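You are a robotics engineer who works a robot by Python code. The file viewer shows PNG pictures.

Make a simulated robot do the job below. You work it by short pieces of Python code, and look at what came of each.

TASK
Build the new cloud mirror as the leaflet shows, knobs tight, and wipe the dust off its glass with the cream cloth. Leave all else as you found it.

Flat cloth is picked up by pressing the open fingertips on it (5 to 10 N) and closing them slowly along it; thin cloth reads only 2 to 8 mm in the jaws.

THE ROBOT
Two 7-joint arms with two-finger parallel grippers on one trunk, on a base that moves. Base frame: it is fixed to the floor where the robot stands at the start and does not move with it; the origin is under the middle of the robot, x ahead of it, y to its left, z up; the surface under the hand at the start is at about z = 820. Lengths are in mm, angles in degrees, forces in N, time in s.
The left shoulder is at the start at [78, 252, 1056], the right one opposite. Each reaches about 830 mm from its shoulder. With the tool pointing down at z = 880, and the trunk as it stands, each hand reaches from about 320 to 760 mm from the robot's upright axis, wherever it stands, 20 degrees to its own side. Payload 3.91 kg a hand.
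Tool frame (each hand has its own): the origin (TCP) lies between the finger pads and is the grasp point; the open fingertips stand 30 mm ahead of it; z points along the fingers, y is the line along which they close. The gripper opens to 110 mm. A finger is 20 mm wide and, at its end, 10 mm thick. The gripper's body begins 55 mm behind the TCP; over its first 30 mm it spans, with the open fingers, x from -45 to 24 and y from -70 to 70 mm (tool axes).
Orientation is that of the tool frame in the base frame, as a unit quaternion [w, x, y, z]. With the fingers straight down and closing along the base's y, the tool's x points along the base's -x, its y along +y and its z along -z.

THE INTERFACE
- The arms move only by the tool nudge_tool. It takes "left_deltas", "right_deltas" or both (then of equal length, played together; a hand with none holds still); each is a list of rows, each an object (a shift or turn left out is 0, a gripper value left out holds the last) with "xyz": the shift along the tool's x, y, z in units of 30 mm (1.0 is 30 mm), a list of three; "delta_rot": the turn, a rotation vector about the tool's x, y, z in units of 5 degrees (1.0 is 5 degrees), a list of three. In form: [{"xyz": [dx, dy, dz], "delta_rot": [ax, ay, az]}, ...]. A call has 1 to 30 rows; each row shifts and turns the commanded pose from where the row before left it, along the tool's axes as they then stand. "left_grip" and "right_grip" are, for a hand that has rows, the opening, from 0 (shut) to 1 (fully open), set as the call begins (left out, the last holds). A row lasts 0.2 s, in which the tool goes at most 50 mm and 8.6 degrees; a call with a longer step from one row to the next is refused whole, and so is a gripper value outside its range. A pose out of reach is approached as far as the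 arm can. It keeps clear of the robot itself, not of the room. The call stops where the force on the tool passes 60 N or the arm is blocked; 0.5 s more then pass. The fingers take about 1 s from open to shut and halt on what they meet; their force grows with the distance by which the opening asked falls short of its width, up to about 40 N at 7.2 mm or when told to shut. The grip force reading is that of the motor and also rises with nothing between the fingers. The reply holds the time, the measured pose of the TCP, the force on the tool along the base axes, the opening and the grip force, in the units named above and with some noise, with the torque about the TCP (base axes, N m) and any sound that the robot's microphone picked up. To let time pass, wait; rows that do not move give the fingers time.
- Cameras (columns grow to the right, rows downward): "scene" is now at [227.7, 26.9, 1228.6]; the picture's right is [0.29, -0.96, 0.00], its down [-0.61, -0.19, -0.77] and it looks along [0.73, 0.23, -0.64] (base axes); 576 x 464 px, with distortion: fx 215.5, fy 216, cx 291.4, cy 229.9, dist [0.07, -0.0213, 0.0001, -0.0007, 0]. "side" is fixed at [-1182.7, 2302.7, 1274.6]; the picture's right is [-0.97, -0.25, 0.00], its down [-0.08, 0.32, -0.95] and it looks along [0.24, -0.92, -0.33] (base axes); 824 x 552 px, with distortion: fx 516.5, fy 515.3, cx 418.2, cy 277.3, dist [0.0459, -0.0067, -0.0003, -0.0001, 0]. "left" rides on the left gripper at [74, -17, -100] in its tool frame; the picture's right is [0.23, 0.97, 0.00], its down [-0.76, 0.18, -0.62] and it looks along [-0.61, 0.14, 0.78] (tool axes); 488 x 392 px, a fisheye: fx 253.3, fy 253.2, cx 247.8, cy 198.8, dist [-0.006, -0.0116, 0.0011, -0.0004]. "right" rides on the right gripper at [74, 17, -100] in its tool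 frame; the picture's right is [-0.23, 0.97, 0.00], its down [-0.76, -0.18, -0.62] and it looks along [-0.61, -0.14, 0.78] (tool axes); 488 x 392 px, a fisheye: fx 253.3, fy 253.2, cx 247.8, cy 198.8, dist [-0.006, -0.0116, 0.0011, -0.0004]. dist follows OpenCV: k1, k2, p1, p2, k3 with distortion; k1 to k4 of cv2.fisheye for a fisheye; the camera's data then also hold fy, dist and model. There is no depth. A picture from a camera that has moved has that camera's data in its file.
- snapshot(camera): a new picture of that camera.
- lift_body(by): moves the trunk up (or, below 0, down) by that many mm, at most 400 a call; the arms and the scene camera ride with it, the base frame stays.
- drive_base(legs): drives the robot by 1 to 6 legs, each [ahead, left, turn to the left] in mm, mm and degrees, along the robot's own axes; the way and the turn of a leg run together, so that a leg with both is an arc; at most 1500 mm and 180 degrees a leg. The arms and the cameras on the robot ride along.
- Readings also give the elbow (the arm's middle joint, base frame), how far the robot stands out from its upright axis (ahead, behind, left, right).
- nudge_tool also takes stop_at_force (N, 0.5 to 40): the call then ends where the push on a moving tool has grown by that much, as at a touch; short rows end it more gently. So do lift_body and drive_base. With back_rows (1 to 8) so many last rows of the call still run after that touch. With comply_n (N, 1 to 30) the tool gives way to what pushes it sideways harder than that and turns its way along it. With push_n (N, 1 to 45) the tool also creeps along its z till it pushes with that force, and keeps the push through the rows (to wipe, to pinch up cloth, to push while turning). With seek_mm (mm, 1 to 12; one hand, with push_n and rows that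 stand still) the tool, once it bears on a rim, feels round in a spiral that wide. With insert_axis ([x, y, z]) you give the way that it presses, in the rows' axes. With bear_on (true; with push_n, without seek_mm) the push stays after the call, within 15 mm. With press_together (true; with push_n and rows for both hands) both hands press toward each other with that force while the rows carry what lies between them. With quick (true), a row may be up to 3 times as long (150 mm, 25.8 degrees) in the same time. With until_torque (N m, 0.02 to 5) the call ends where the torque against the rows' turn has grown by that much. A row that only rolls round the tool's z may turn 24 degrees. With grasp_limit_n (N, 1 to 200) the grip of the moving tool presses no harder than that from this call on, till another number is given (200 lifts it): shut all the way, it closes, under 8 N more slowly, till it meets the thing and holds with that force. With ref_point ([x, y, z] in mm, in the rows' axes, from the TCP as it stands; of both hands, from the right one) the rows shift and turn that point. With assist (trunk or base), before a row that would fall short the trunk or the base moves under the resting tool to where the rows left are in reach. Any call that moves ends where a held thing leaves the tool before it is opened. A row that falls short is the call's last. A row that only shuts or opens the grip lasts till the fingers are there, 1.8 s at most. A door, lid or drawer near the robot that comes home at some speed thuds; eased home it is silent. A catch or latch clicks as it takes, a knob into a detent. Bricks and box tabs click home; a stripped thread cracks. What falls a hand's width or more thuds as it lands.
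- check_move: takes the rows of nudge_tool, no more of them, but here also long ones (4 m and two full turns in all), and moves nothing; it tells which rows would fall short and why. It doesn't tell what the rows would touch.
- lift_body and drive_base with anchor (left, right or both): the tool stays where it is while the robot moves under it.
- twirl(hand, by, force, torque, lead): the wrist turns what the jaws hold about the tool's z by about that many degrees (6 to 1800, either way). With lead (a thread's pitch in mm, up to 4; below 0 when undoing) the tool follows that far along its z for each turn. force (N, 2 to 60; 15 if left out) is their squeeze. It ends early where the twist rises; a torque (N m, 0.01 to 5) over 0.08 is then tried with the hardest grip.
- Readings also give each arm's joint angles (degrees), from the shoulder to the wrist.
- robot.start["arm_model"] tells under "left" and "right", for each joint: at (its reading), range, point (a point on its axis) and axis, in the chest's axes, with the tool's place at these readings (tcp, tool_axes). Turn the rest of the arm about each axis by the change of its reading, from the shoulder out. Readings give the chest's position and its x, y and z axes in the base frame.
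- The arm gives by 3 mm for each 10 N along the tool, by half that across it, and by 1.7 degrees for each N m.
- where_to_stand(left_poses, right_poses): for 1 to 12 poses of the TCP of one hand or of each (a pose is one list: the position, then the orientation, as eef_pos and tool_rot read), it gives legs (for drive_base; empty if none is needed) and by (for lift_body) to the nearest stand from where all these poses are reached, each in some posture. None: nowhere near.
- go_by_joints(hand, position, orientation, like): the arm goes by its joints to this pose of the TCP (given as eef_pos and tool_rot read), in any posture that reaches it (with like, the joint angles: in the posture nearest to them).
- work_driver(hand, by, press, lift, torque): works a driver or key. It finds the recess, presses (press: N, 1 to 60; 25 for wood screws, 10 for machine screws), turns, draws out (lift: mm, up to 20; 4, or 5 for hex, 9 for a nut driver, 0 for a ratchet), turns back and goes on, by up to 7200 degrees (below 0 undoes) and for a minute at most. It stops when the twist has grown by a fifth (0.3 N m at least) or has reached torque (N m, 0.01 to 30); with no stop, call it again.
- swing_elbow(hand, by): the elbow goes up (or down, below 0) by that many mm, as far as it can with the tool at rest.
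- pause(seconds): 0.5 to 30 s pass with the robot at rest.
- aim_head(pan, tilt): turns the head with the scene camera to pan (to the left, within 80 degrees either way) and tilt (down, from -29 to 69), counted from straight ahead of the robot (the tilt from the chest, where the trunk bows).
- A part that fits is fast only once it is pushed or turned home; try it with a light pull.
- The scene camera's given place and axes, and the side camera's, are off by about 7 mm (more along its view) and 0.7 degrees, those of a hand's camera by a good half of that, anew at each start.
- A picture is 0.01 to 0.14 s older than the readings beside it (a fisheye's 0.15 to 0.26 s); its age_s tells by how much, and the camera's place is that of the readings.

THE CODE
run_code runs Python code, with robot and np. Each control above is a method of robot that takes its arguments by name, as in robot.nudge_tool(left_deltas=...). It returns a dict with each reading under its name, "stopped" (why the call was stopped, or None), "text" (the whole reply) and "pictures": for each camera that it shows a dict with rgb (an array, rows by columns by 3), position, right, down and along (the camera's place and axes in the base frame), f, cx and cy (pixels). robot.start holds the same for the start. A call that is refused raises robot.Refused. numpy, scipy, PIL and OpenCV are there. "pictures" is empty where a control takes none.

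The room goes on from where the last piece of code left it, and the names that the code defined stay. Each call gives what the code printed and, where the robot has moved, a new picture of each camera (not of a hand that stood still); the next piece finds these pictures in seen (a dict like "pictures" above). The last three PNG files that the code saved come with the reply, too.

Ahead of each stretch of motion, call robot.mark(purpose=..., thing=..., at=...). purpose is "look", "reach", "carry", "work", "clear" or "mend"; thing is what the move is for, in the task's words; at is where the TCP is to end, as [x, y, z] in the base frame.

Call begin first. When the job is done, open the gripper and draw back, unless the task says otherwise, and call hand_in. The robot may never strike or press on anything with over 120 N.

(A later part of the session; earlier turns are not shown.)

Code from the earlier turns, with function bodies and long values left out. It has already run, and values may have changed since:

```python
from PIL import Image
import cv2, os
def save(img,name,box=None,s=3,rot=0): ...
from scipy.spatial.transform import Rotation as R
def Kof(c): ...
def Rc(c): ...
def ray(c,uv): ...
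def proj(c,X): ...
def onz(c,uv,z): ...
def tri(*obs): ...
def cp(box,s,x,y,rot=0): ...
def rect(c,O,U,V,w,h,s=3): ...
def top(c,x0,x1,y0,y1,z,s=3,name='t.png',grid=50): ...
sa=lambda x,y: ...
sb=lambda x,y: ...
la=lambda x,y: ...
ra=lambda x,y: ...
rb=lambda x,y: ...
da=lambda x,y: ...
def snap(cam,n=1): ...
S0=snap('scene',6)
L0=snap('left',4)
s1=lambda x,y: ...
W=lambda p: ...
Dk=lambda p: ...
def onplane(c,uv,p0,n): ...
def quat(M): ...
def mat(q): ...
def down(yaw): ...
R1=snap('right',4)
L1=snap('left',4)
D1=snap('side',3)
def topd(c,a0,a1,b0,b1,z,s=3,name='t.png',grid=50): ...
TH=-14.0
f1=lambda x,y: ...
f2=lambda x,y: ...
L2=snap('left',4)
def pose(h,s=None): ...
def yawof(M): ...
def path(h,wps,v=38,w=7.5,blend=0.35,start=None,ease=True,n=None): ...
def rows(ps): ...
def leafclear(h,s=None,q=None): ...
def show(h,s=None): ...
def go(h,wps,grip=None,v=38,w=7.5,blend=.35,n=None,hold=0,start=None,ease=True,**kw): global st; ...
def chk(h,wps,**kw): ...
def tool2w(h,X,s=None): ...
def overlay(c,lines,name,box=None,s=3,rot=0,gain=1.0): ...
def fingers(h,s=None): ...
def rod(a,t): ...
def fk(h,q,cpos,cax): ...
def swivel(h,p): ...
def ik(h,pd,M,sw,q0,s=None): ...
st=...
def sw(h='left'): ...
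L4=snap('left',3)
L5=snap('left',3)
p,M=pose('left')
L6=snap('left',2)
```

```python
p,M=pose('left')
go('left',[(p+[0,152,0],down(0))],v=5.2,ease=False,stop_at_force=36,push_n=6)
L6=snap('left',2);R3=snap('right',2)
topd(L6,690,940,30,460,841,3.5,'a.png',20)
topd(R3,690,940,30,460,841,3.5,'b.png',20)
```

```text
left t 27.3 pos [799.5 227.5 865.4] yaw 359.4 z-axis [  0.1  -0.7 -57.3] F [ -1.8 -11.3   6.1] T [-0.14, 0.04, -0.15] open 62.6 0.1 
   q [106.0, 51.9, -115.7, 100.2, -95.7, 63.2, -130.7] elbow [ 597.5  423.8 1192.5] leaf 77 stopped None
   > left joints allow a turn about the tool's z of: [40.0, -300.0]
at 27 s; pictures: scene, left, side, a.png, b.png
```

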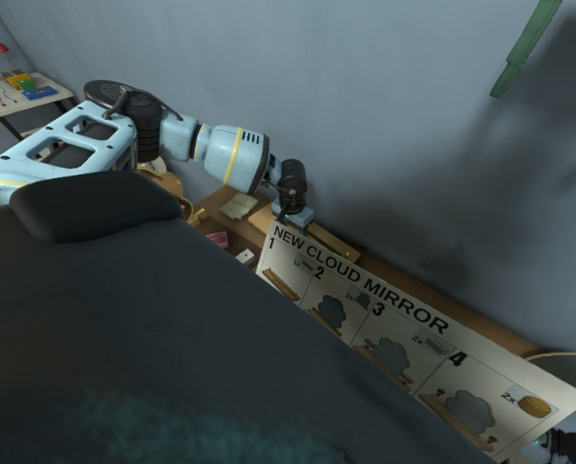

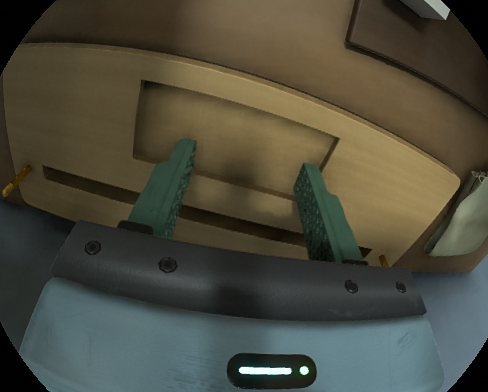

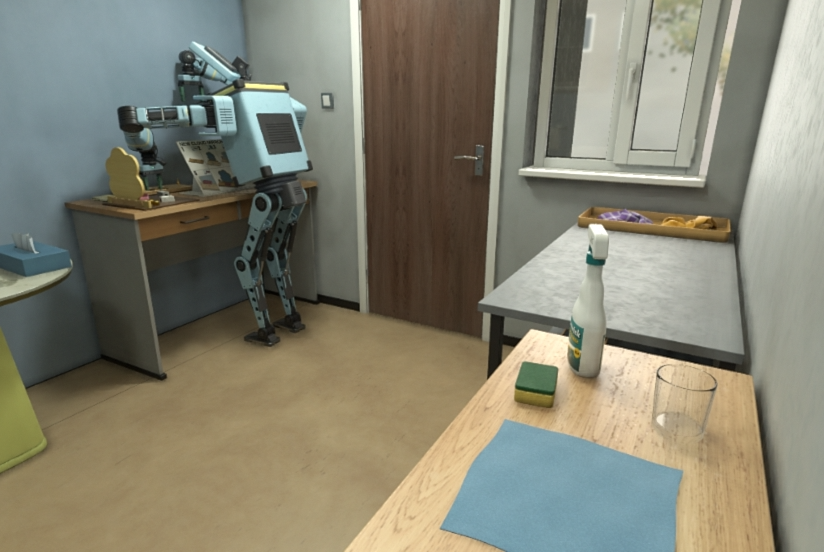

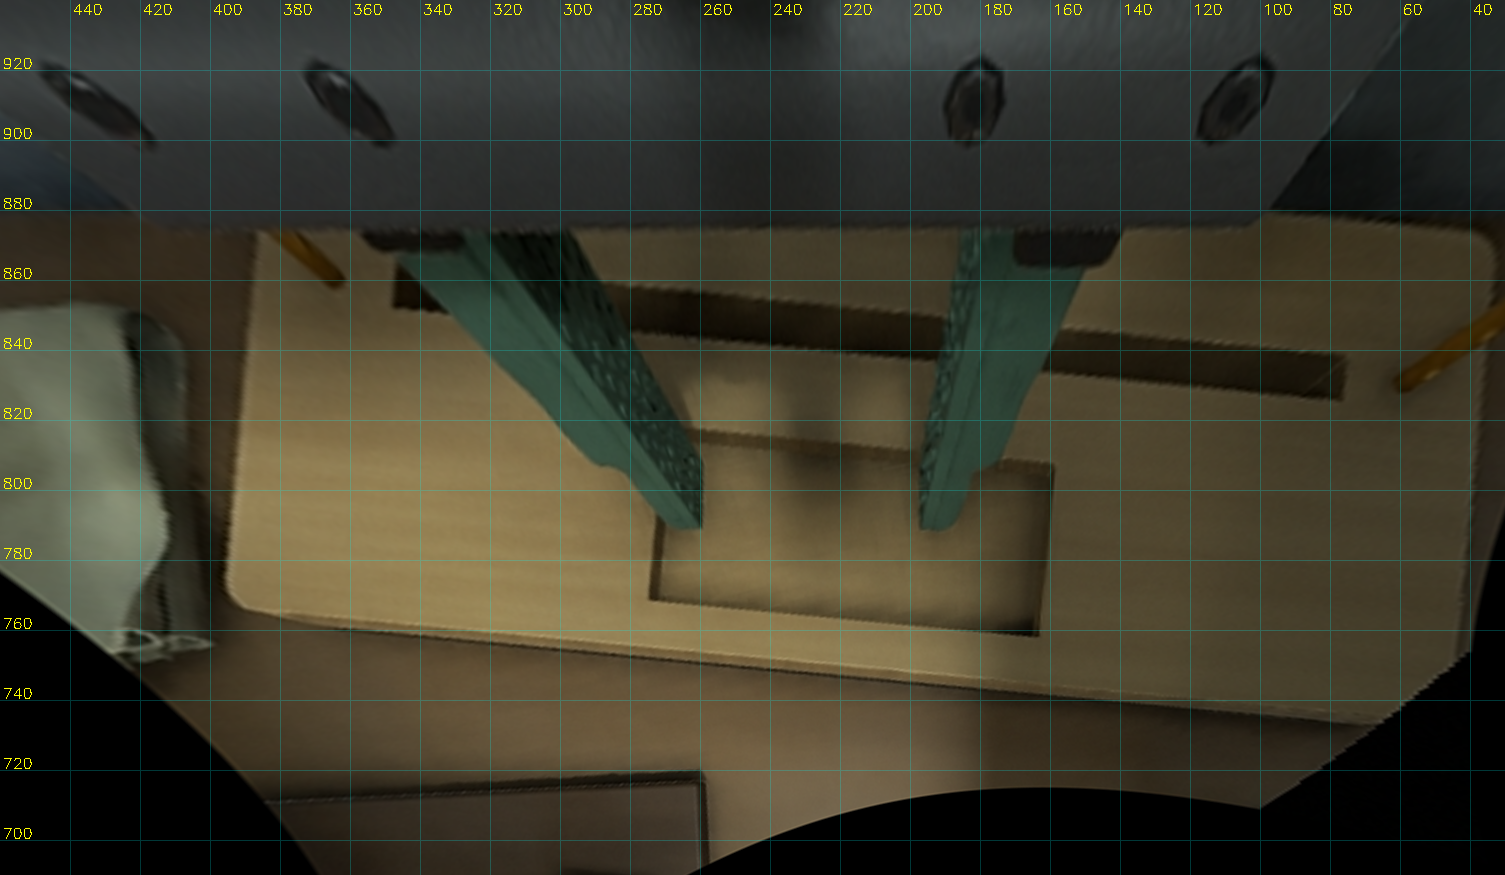

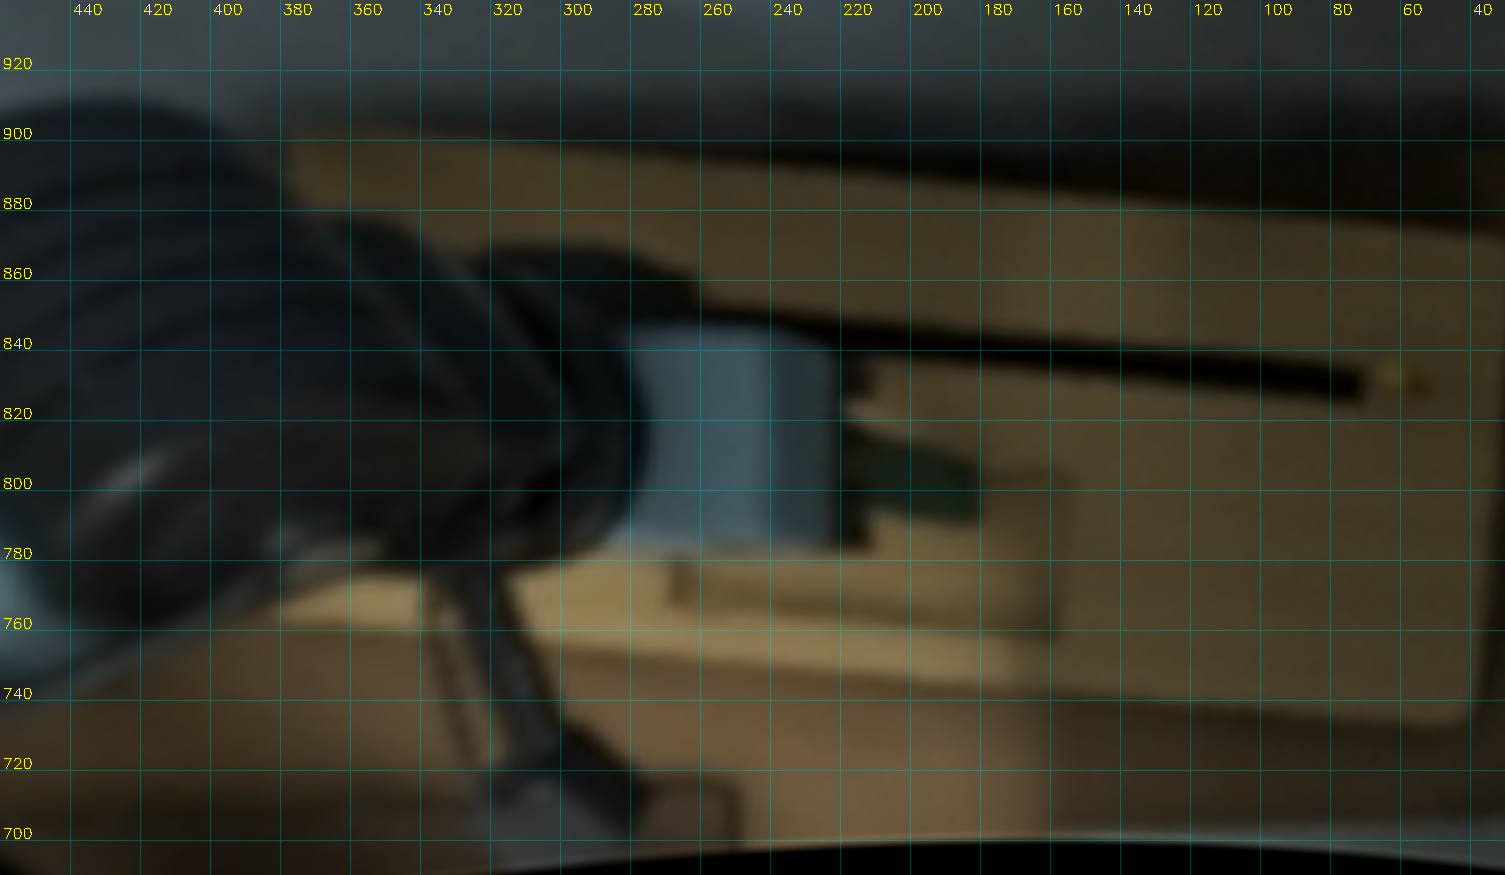

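```python
robot.mark(purpose='carry',thing='mirror base',at=list(W([750,227,867])))
p,M=pose('left')
go('left',[(p+[-51,-4,0],down(0))],v=5,ease=False,stop_at_force=36,push_n=5,start=(p,down(0)))
L6=snap('left',2);R3=snap('right',2)
topd(L6,670,920,30,460,841,3.5,'a.png',20)
```

```text
left t 29.9 pos [756.  229.5 865.7] yaw 359.1 z-axis [  1.4  -0.1 -57.3] F [15.7  0.6 10.7] T [0.31, -0.36, -0.55] open 64.1 0.6 
   q [106.1, 57.3, -116.8, 110.9, -102.8, 63.5, -123.8] elbow [ 575.2  442.8 1195.3] leaf 54 stopped None
   > left joints allow a turn about the tool's z of: [50.0, -300.0]
at 30 s; pictures: scene, left, side, a.png
```

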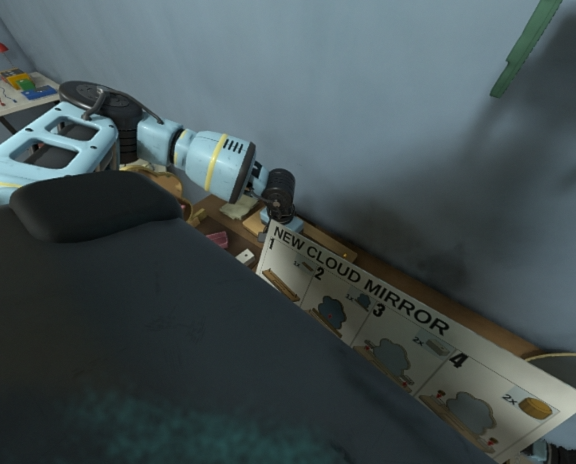

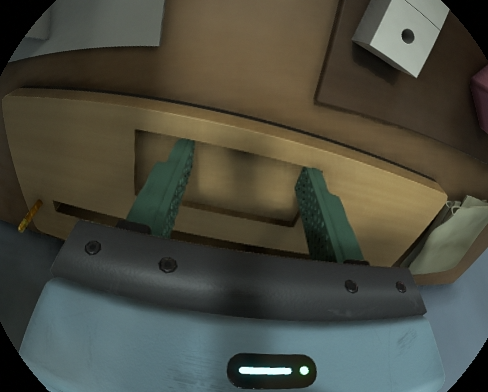

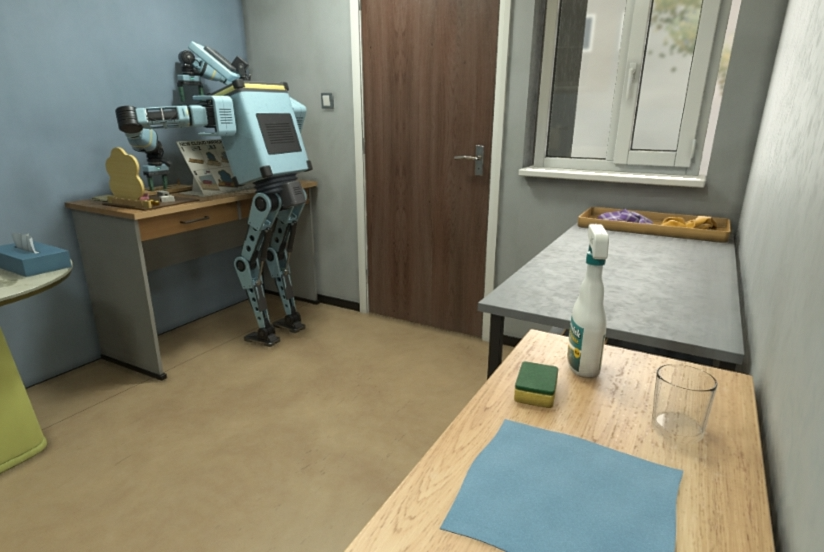

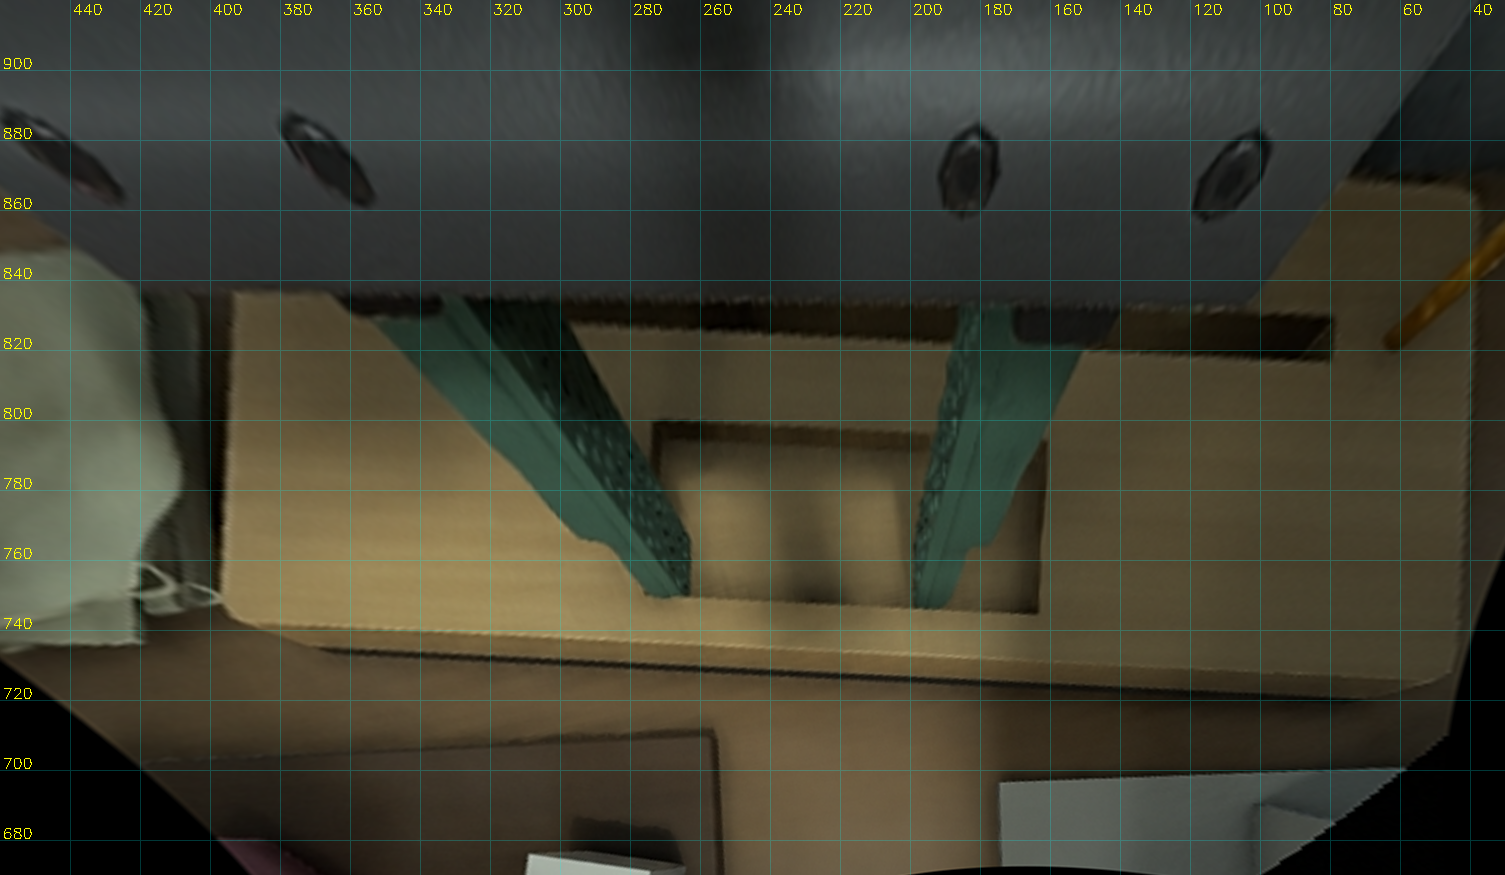

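```python
p,M=pose('left')
go('left',[(p+[-12,0,0],down(5))],v=4,w=2,ease=False,stop_at_force=20,push_n=6,start=(p,down(0)))
L6=snap('left',2);R3=snap('right',2)
topd(L6,670,920,30,460,841,3.5,'a.png',20)
# mirror outline in its own plane
def mirrorview(c,name,off=0):
    O=np.array([700,534+off,1100.]);U=np.array([-np.cos(np.radians(2.6)),-np.sin(np.radians(2.6)),0])
    return rect(c,W(O+U*-20),W(U),[0,0,-1],320,300,2.3)
ims=[mirrorview(c,'') for c in (S0,L2,R1,D1)]
for im in ims:
    for z in range(820,1100,20): cv2.line(im,(0,int((1100-z)*2.3)),(736,int((1100-z)*2.3)),(0,160,160),1);cv2.putText(im,str(z),(2,int((1100-z)*2.3)-2),0,.4,(255,255,0),1)
    for a in range(420,720,20): cv2.line(im,(int((720-a)*2.3),0),(int((720-a)*2.3),690),(0,160,160),1);cv2.putText(im,str(a),(int((720-a)*2.3)+2,12),0,.4,(255,255,0),1)
Image.fromarray(np.vstack([np.hstack(ims[:2]),np.hstack(ims[2:])])).save('b.png')
Image.fromarray(np.hstack([topd(c,400,730,430,600,852,3,None,20) for c in (L0,L1,L2)])).save('c.png')
```

```text
left t 30.9 pos [742.5 231.1 866.7] yaw 3.7 z-axis [  1.4  -0.  -57.3] F [11.4 -0.5  6.2] T [-0.01, -0.27, -0.36] open 63.7 0.1 
   q [105.8, 58.7, -116.8, 113.7, -104.4, 64.1, -117.5] elbow [ 571.4  448.3 1194.3] leaf 46 stopped None
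   > left joints allow a turn about the tool's z of: [50.0, -290.0]
at 31 s; pictures: scene, left, side, a.png, b.png, c.png
```

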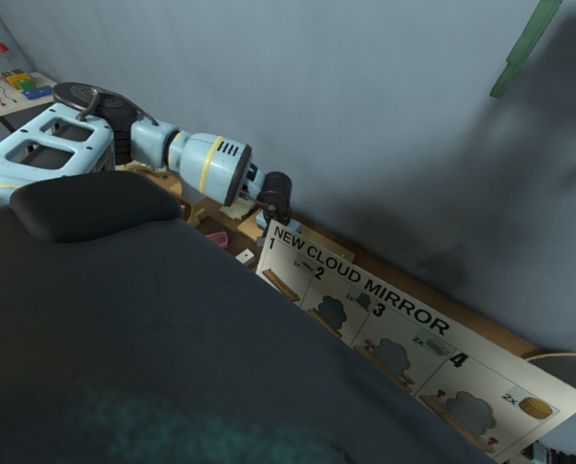

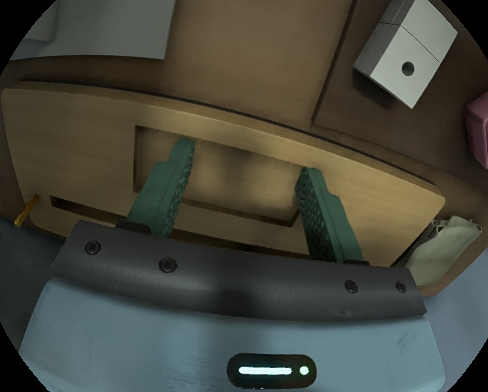

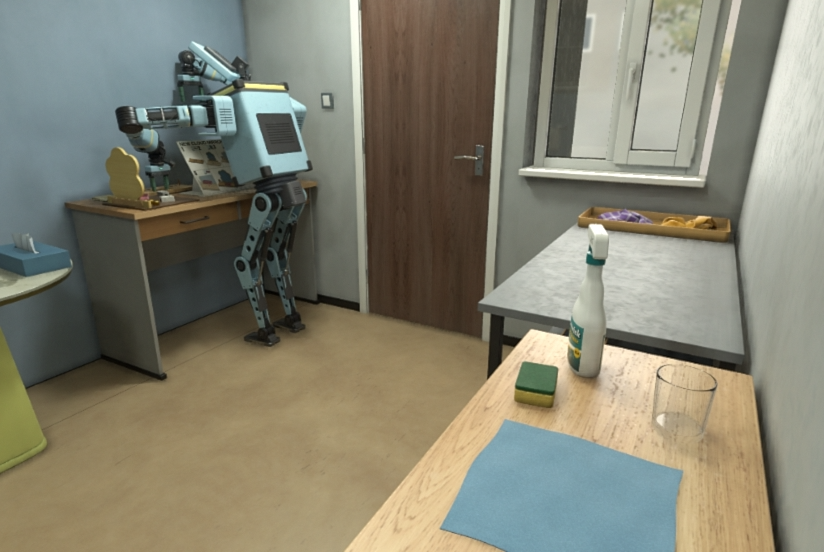

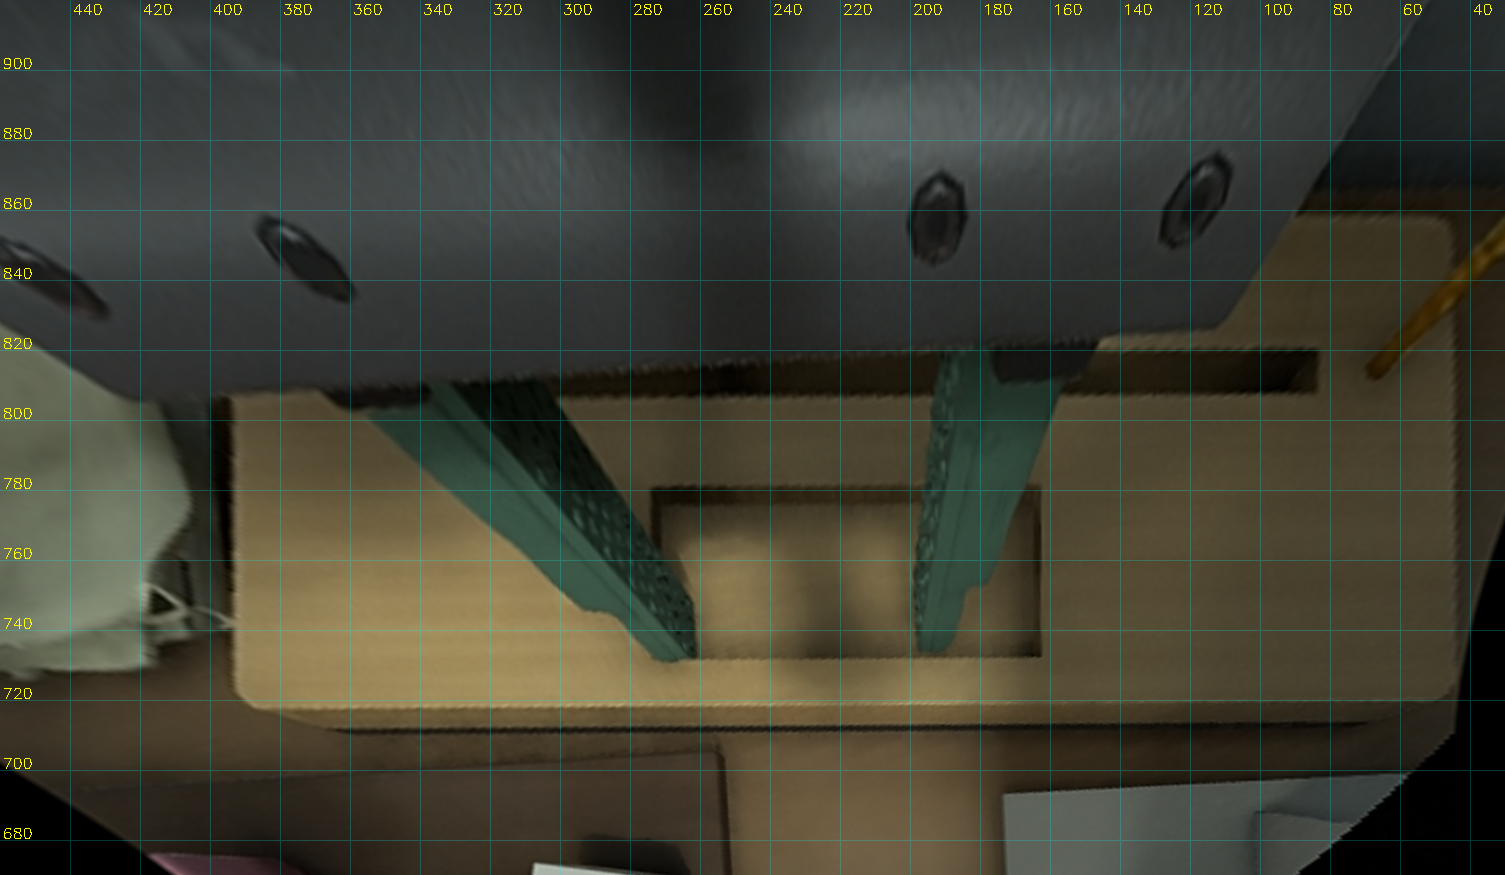

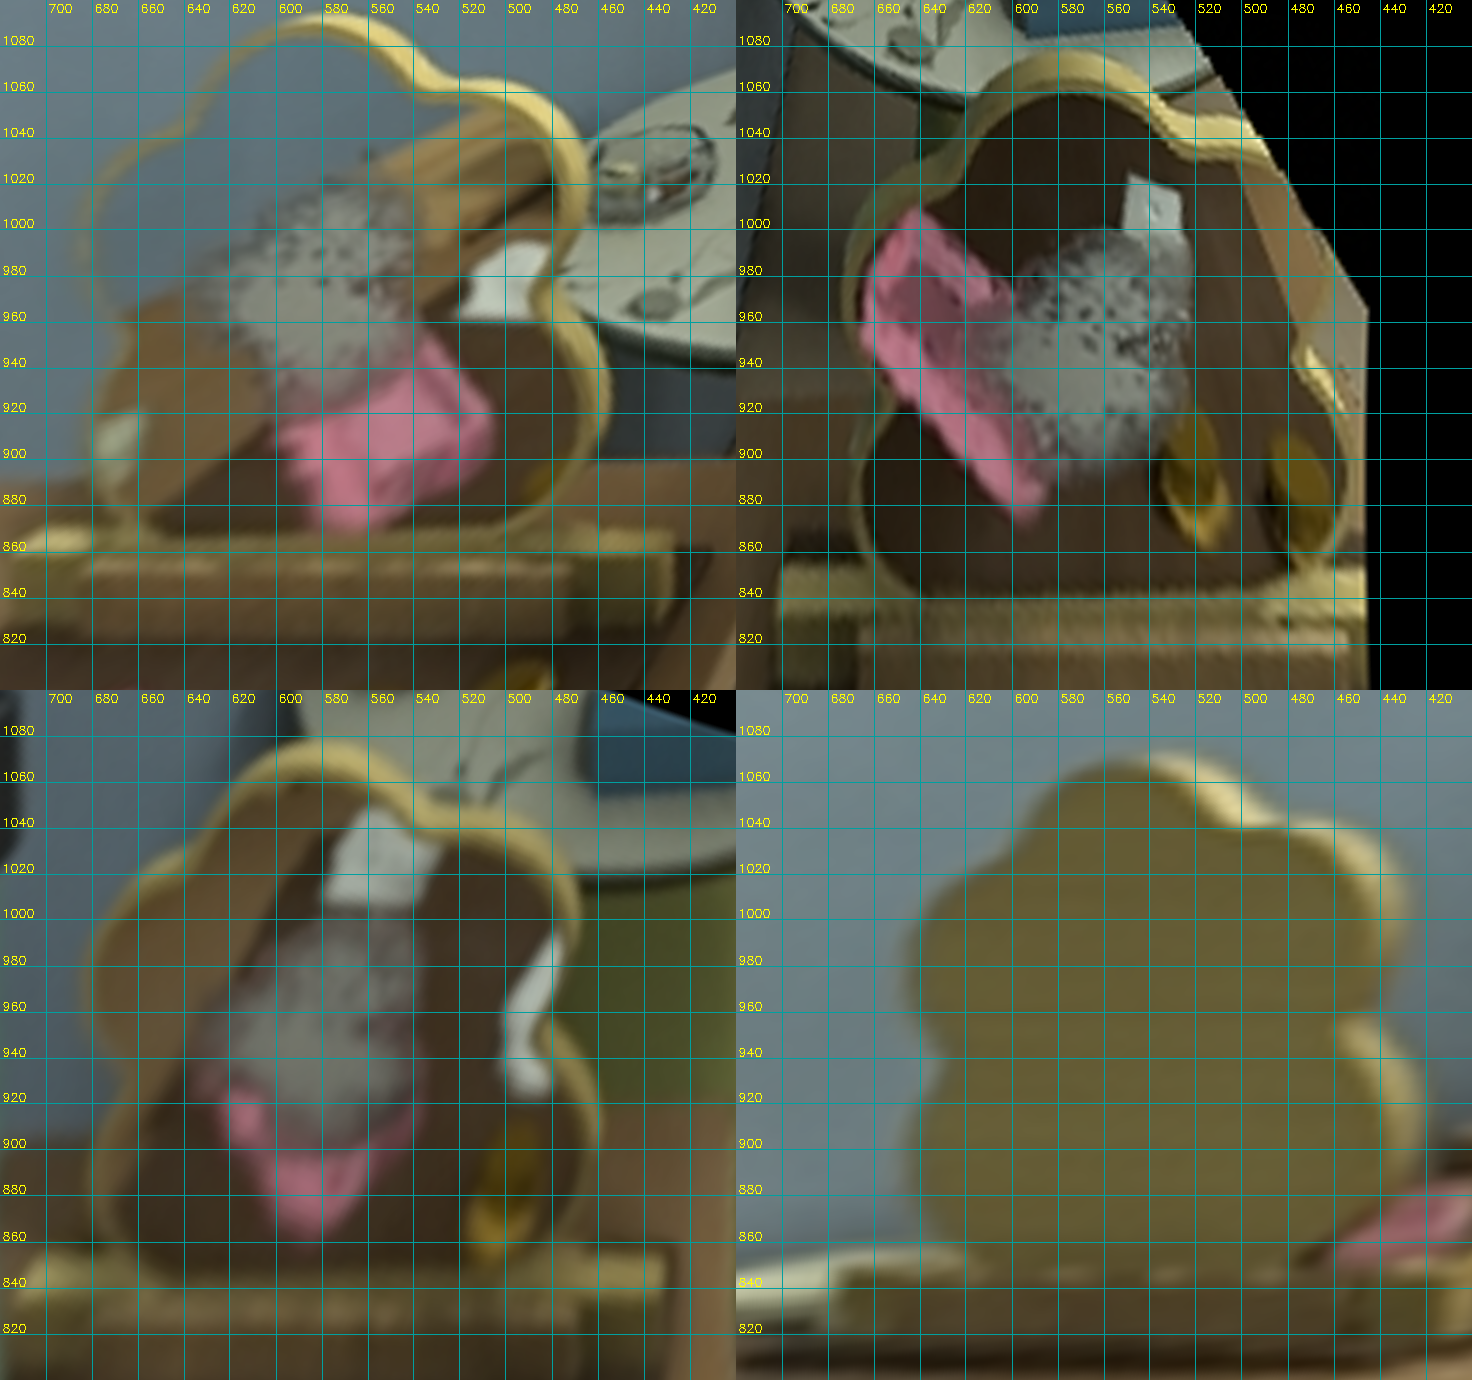

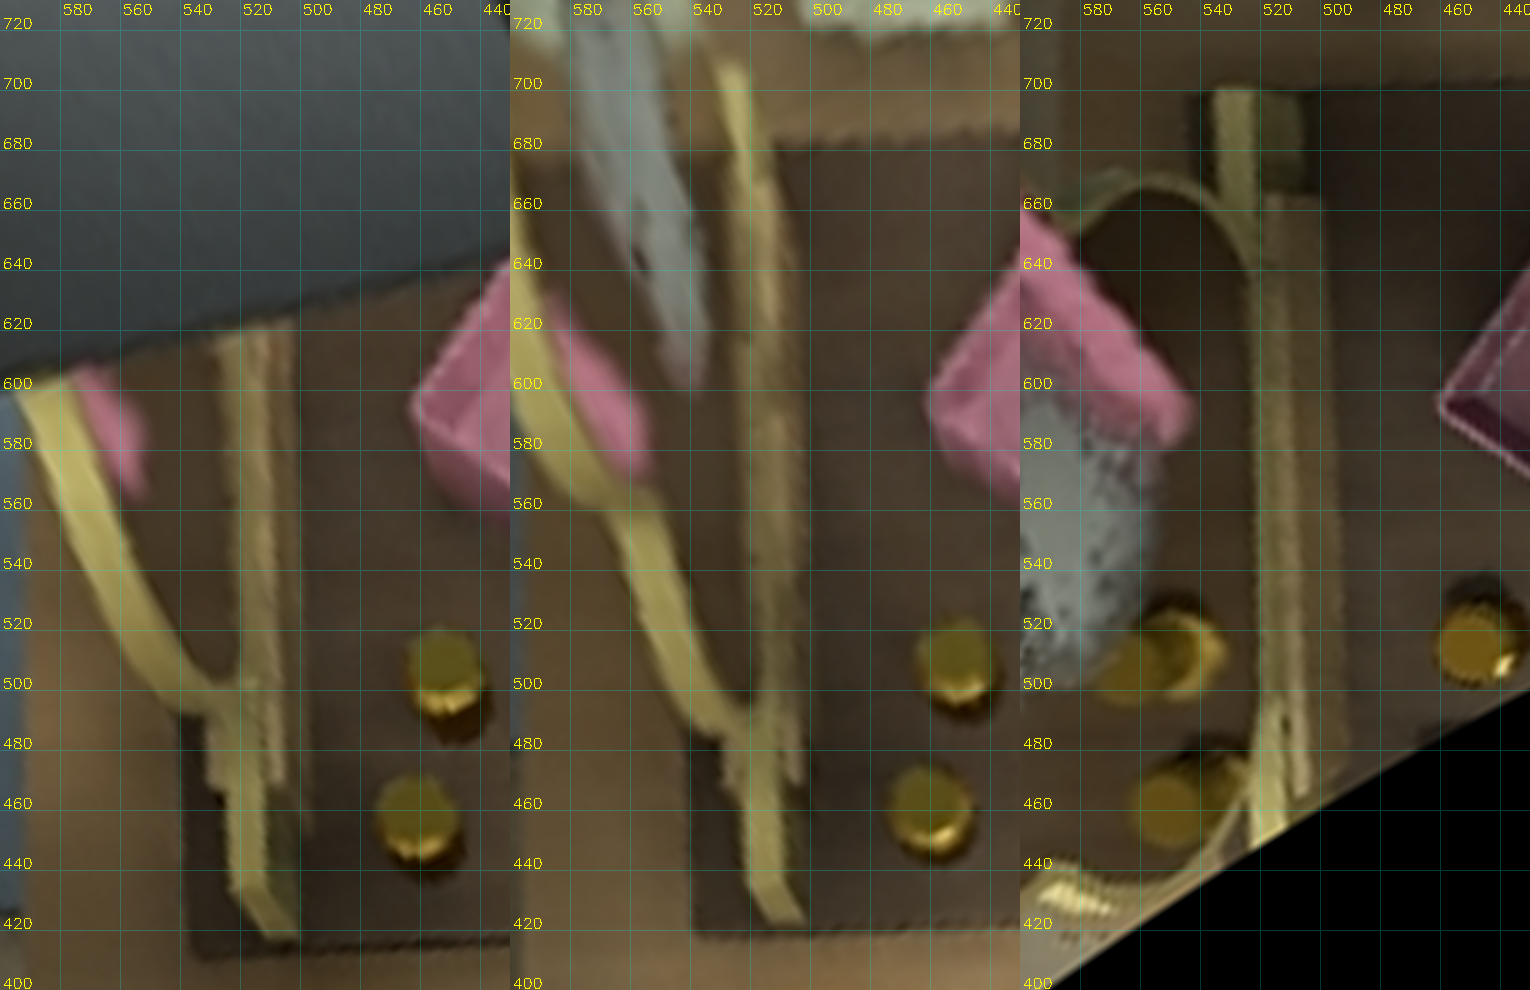

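```python
st6=st
def chkl(h,wps,start=None):
    ps=[start or pose(h)]+[(np.array(p,float),M) for p,M in wps]
    r=robot.check_move(**{h+'_deltas':rows(ps)});print(r['text'])
seq=[([760,235,930],down(5)),([740,300,1060],down(70)),([660,430,1130],down(140)),([568,523,1130],down(182.5)),([568,523,1040],down(182.5)),([568,523,1115],down(182.5)),([680,420,1120],down(140)),([813,218,1115],down(90)),([813,218,1040],down(90)),([813,218,1120],down(90)),([700,300,1100],down(150)),([660,290,865],down(172)),([660,300,1000],down(172)),([760,200,1150],down(120)),([813,66,1100],down(90)),([813,66,880],down(90))]
chkl('left',seq)
def fake(a,b,hd):
    Rz=R.from_euler('z',hd+TH,degrees=True).as_matrix()
    return {'chest position':W([a,b,0])+Rz@np.array([20,0,1218.]),'chest axes':(Rz@np.array([[0.9535,0,-0.3014],[0,1,0],[0.3014,0,0.9535]]).T).T}
T=[('mpick',[568,523,1040],182),('mlift',[568,523,1120],182),('mplace',[813,218,1110],90),('Rstud',[813,66,880],90),('Lstud',[813,371,880],270),('clB',[660,290,865],172),('clA',[505,365,865],70),('knob',[460,460,860],180),('recess',[756,218,880],90),('cloth',[800,472,852],180)]
for stand in [(333,-73,0),(333,60,0),(300,40,0),(333,-20,20),(333,40,15),(333,0,25)]:
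    f=fake(*stand);print(stand)
    for n,p,y in T:
        o=[]
        for s_ in (100,80):
            best=None
            for q1 in (100,40,-20,160):
                q,ok,m=ik('left',p,down(y),s_,np.array([q1,60,-q1,100,-100,75,0.]),f)
                if ok and q[1]<90: best=(q,m);break
            o.append('%s m%d leaf%d'%(np.round(best[0][[0,1,2,3,5]]),best[1],leafclear('left',f,best[0])) if best else 'none')
        print('   ',n,*o)
```

```text
every row is in reach
(333, -73, 0)
    mpick [-57.  65.  84. 115. 100.] m9 leaf260 [-95.  64. 106. 115.  83.] m-28 leaf260
    mlift [-74.  68. 108. 112. 106.] m-7 leaf260 [-107.   60.  126.  112.   89.] m-40 leaf260
    mplace [108.  52. -75. 102. 105.] m10 leaf156 [ 132.   52. -108.  102.   89.] m26 leaf156
    Rstud [ 85.  31. -84.  95.  86.] m28 leaf21 [ 101.   30. -106.   95.   71.] m40 leaf37
    Lstud [ 66.  61. -56.  88.  86.] m29 leaf174 [ 94.  64. -96.  88.  72.] m43 leaf177
    clB [ 27.  68. -30. 126.  88.] m18 leaf70 [ 79.  78. -90. 126.  71.] m18 leaf70
    clA [-40.  47.  36. 140.  89.] m4 leaf165 [-59.  61.  43. 140.  73.] m4 leaf165
    knob [-45.  37.  51. 128.  88.] m16 leaf260 [-63.  48.  53. 128.  71.] m2 leaf260
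    recess [ 70.  56. -68. 111.  88.] m27 leaf44 [  99.   57. -105.  111.   71.] m32 leaf46
    cloth [ 57.  63. -45.  75.  82.] m32 leaf223 [ 83.  68. -85.  75.  70.] m45 leaf230
(333, 60, 0)
    mpick [-52.  68.  79. 138. 101.] m6 leaf290 [-100.   66.  114.  138.   81.] m-33 leaf290
    mlift [-73.  72. 111. 134. 105.] m-6 leaf290 [-110.   61.  137.  134.   87.] m-44 leaf290
    mplace [108.  34. -75. 100. 105.] m10 leaf156 [126.  35. -99. 100.  89.] m25 leaf156
    Rstud [ 89.  11. -89.  81.  85.] m29 leaf41 [ 101.    9. -107.   81.   72.] m32 leaf51
    Lstud [ 75.  52. -70.  98.  86.] m28 leaf196 [  99.   53. -103.   98.   71.] m35 leaf198
    clB [ 67.  56. -76. 129.  88.] m14 leaf70 [  97.   55. -111.  129.   72.] m14 leaf70
    clA [-15.  64.  -9. 152.  91.] m-8 leaf165 [ 13.  81. -44. 152.  78.] m-8 leaf165
    knob [-44.  37.  33. 148.  90.] m-3 leaf268 [-59.  53.  36. 148.  76.] m-3 leaf268
    recess [ 82.  39. -83. 109.  87.] m27 leaf56 [ 102.   37. -108.  109.   71.] m34 leaf56
    cloth [ 62.  59. -56.  92.  84.] m31 leaf274 [ 90.  63. -95.  92.  69.] m45 leaf276
(300, 40, 0)
    mpick [-47.  73.  73. 130. 100.] m14 leaf310 [-105.   71.  119.  130.   82.] m-39 leaf310
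    mlift [-73.  77. 110. 127. 105.] m-6 leaf310 [-117.   66.  142.  127.   88.] m-51 leaf310
    mplace [108.  34. -76.  92. 104.] m10 leaf156 [ 125.   35. -100.   92.   90.] m25 leaf156
    Rstud [ 89.  11. -87.  75.  84.] m30 leaf24 [ 101.   10. -106.   75.   72.] m33 leaf34
    Lstud [ 78.  50. -70.  88.  86.] m29 leaf190 [  99.   51. -101.   88.   72.] m42 leaf192
    clB [ 66.  56. -72. 123.  88.] m20 leaf70 [  97.   56. -109.  123.   71.] m20 leaf70
    clA [-11.  65.  -6. 147.  91.] m-3 leaf165 [ 14.  83. -38. 147.  76.] m-3 leaf165
    knob [-40.  45.  33. 143.  89.] m1 leaf268 [-58.  60.  39. 143.  74.] m1 leaf268
    recess [ 82.  39. -81. 103.  87.] m28 leaf52 [ 101.   38. -107.  103.   71.] m40 leaf53
    cloth [ 68.  56. -60.  82.  83.] m32 leaf267 [ 91.  59. -95.  82.  70.] m45 leaf268
(333, -20, 20)
    mpick [ 79.  77. -54. 112. 100.] m15 leaf319 [ 148.   75. -133.  112.   83.] m13 leaf319
    mlift [110.  77. -76. 109. 106.] m9 leaf340 [ 165.   71. -141.  109.   89.] m4 leaf340
    mplace [109.  15. -77.  78. 104.] m11 leaf156 [122.  16. -96.  78.  91.] m24 leaf156
    Rstud [ 90.  -5. -91.  65.  84.] m18 leaf-12 [ 100.   -6. -107.   65.   73.] m16 leaf3
    Lstud [ 88.  27. -80.  67.  84.] m31 leaf171 [ 100.   27. -103.   67.   72.] m42 leaf173
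    clB [ 79.  42. -82. 111.  86.] m28 leaf70 [ 100.   41. -109.  111.   70.] m32 leaf70
    clA [ 37.  67. -46. 135.  89.] m9 leaf165 [  88.   72. -103.  135.   72.] m9 leaf165
    knob [ -5.  66.   3. 129.  88.] m15 leaf268 [  1.  83. -13. 129.  71.] m15 leaf268
    recess [ 87.  23. -86.  91.  86.] m29 leaf40 [ 102.   21. -106.   91.   72.] m40 leaf42
    cloth [ 85.  31. -77.  55.  80.] m34 leaf240 [  95.   31. -100.   55.   71.] m44 leaf242
(333, 40, 15)
    mpick [ 57.  81. -32. 125. 100.] m14 leaf319 [ 171.   79. -156.  125.   82.] m-9 leaf319
    mlift [109.  82. -73. 122. 105.] m9 leaf338 [-175.   73. -159.  122.   88.] m-108 leaf338
    mplace [109.  15. -76.  83. 104.] m11 leaf156 [122.  16. -96.  83.  90.] m24 leaf156
    Rstud [ 90.  -7. -91.  64.  84.] m16 leaf5 [ 100.   -9. -107.   64.   73.] m14 leaf17
    Lstud [ 86.  31. -80.  79.  85.] m30 leaf185 [ 100.   31. -104.   79.   72.] m43 leaf187
    clB [ 79.  41. -85. 117.  87.] m27 leaf70 [ 100.   38. -110.  117.   71.] m27 leaf70
    clA [ 41.  66. -57. 142.  90.] m1 leaf165 [  89.   69. -110.  142.   74.] m1 leaf165
    knob [-17.  63.   8. 139.  89.] m4 leaf268 [-23.  81.   5. 139.  73.] m4 leaf268
    recess [ 87.  22. -88.  95.  86.] m28 leaf49 [ 102.   20. -107.   95.   71.] m39 leaf50
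    cloth [ 81.  38. -75.  72.  82.] m33 leaf263 [  96.   39. -101.   72.   70.] m45 leaf264
(333, 0, 25)
    mpick [ 90.  68. -66. 111. 100.] m15 leaf319 [ 133.   68. -118.  111.   83.] m29 leaf319
    mlift [109.  67. -75. 108. 106.] m9 leaf340 [ 148.   65. -123.  108.   89.] m22 leaf340
    mplace [110.   5. -77.  70. 103.] m11 leaf156 [121.   6. -95.  70.  91.] m23 leaf156
    Rstud [ 90. -15. -92.  55.  83.] m7 leaf-24 [  99.  -17. -107.   55.   73.] m6 leaf-7
    Lstud [ 90.  17. -83.  61.  83.] m31 leaf169 [ 100.   17. -103.   61.   73.] m39 leaf171
    clB [ 82.  33. -87. 107.  86.] m28 leaf70 [ 100.   31. -109.  107.   70.] m37 leaf70
    clA [ 58.  61. -67. 133.  89.] m11 leaf165 [  95.   62. -110.  133.   72.] m11 leaf165
    knob [ 19.  68. -23. 128.  88.] m15 leaf268 [ 71.  80. -83. 128.  71.] m15 leaf268
    recess [ 88.  13. -89.  84.  85.] m29 leaf39 [ 102.   12. -107.   84.   72.] m34 leaf40
    cloth [ 87.  21. -80.  49.  80.] m35 leaf237 [  96.   21. -101.   49.   71.] m43 leaf238
at 31 s; pictures: scene, side
```

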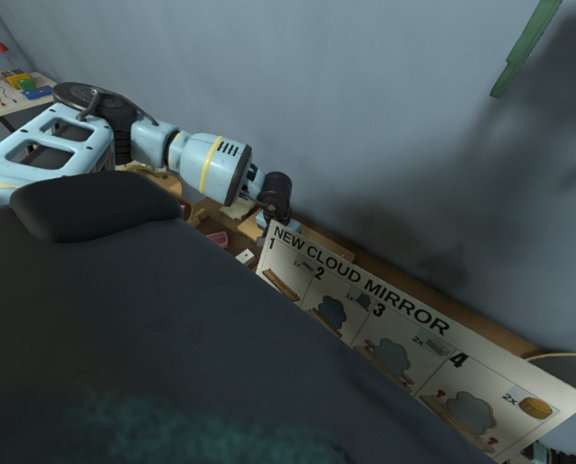

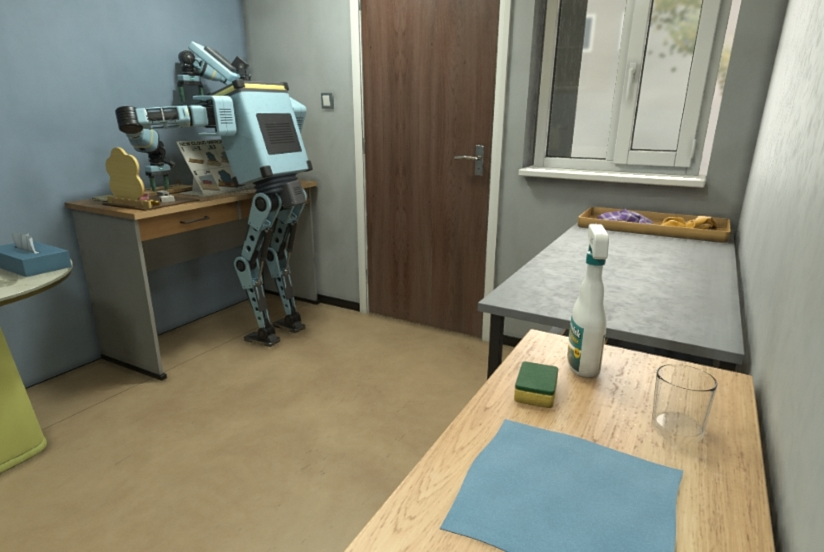

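```python
robot.mark(purpose='reach',thing='cloud mirror',at=list(W([568,523,1040])))
go('left',[([752,232,900],down(6)),([765,275,990],down(30)),([740,350,1085],down(80)),([660,445,1135],down(140)),([568,523,1122],down(182.5))],grip=46,w=8.2,start=(np.array([737,232,865.]),down(4.5)))
def snapm(cam,n=4,h=None):
    global st
    rs=[robot.snapshot(camera=cam) for i in range(n)]
    cs=[x['pictures'][cam] for x in rs]
    c=dict(cs[-1]); c['rgb']=np.clip(np.mean([x['rgb'].astype(float) for x in cs],0)+.5,0,255).astype(np.uint8)
    return c,rs
L7,rs=snapm('left');print(rs[0].keys(),[x['pictures']['left']['position'] for x in rs]);st7=st
save(L7['rgb'],'a.png',None,2.8)
S4=snap('scene',3);save(S4['rgb'],'b.png',(0,0,300,260),4.5)
```

```text
left t 36.2 pos [ 565.4  520.2 1118.9] yaw 182.6 z-axis [  0.2  -0.1 -57.3] F [-0.1  1.1 -0.2] T [-0.04, -0.02, 0.01] open 46.0 0.1 
   q [114.9, 112.4, -77.4, 113.0, -84.8, 108.6, 4.0] elbow [ 274.8  494.2 1205. ] leaf 259 stopped None
   > left joints allow a turn about the tool's z of: [170.0, -170.0]
dict_keys(['stopped', 'text', 'taken', 'pictures']) [array([ 750. ,  371.1, 1219.8]), array([ 750. ,  371.1, 1219.8]), array([ 750. ,  371.1, 1219.8]), array([ 750. ,  371.1, 1219.8])]
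at 36 s; pictures: scene, left, side, a.png, b.png
```

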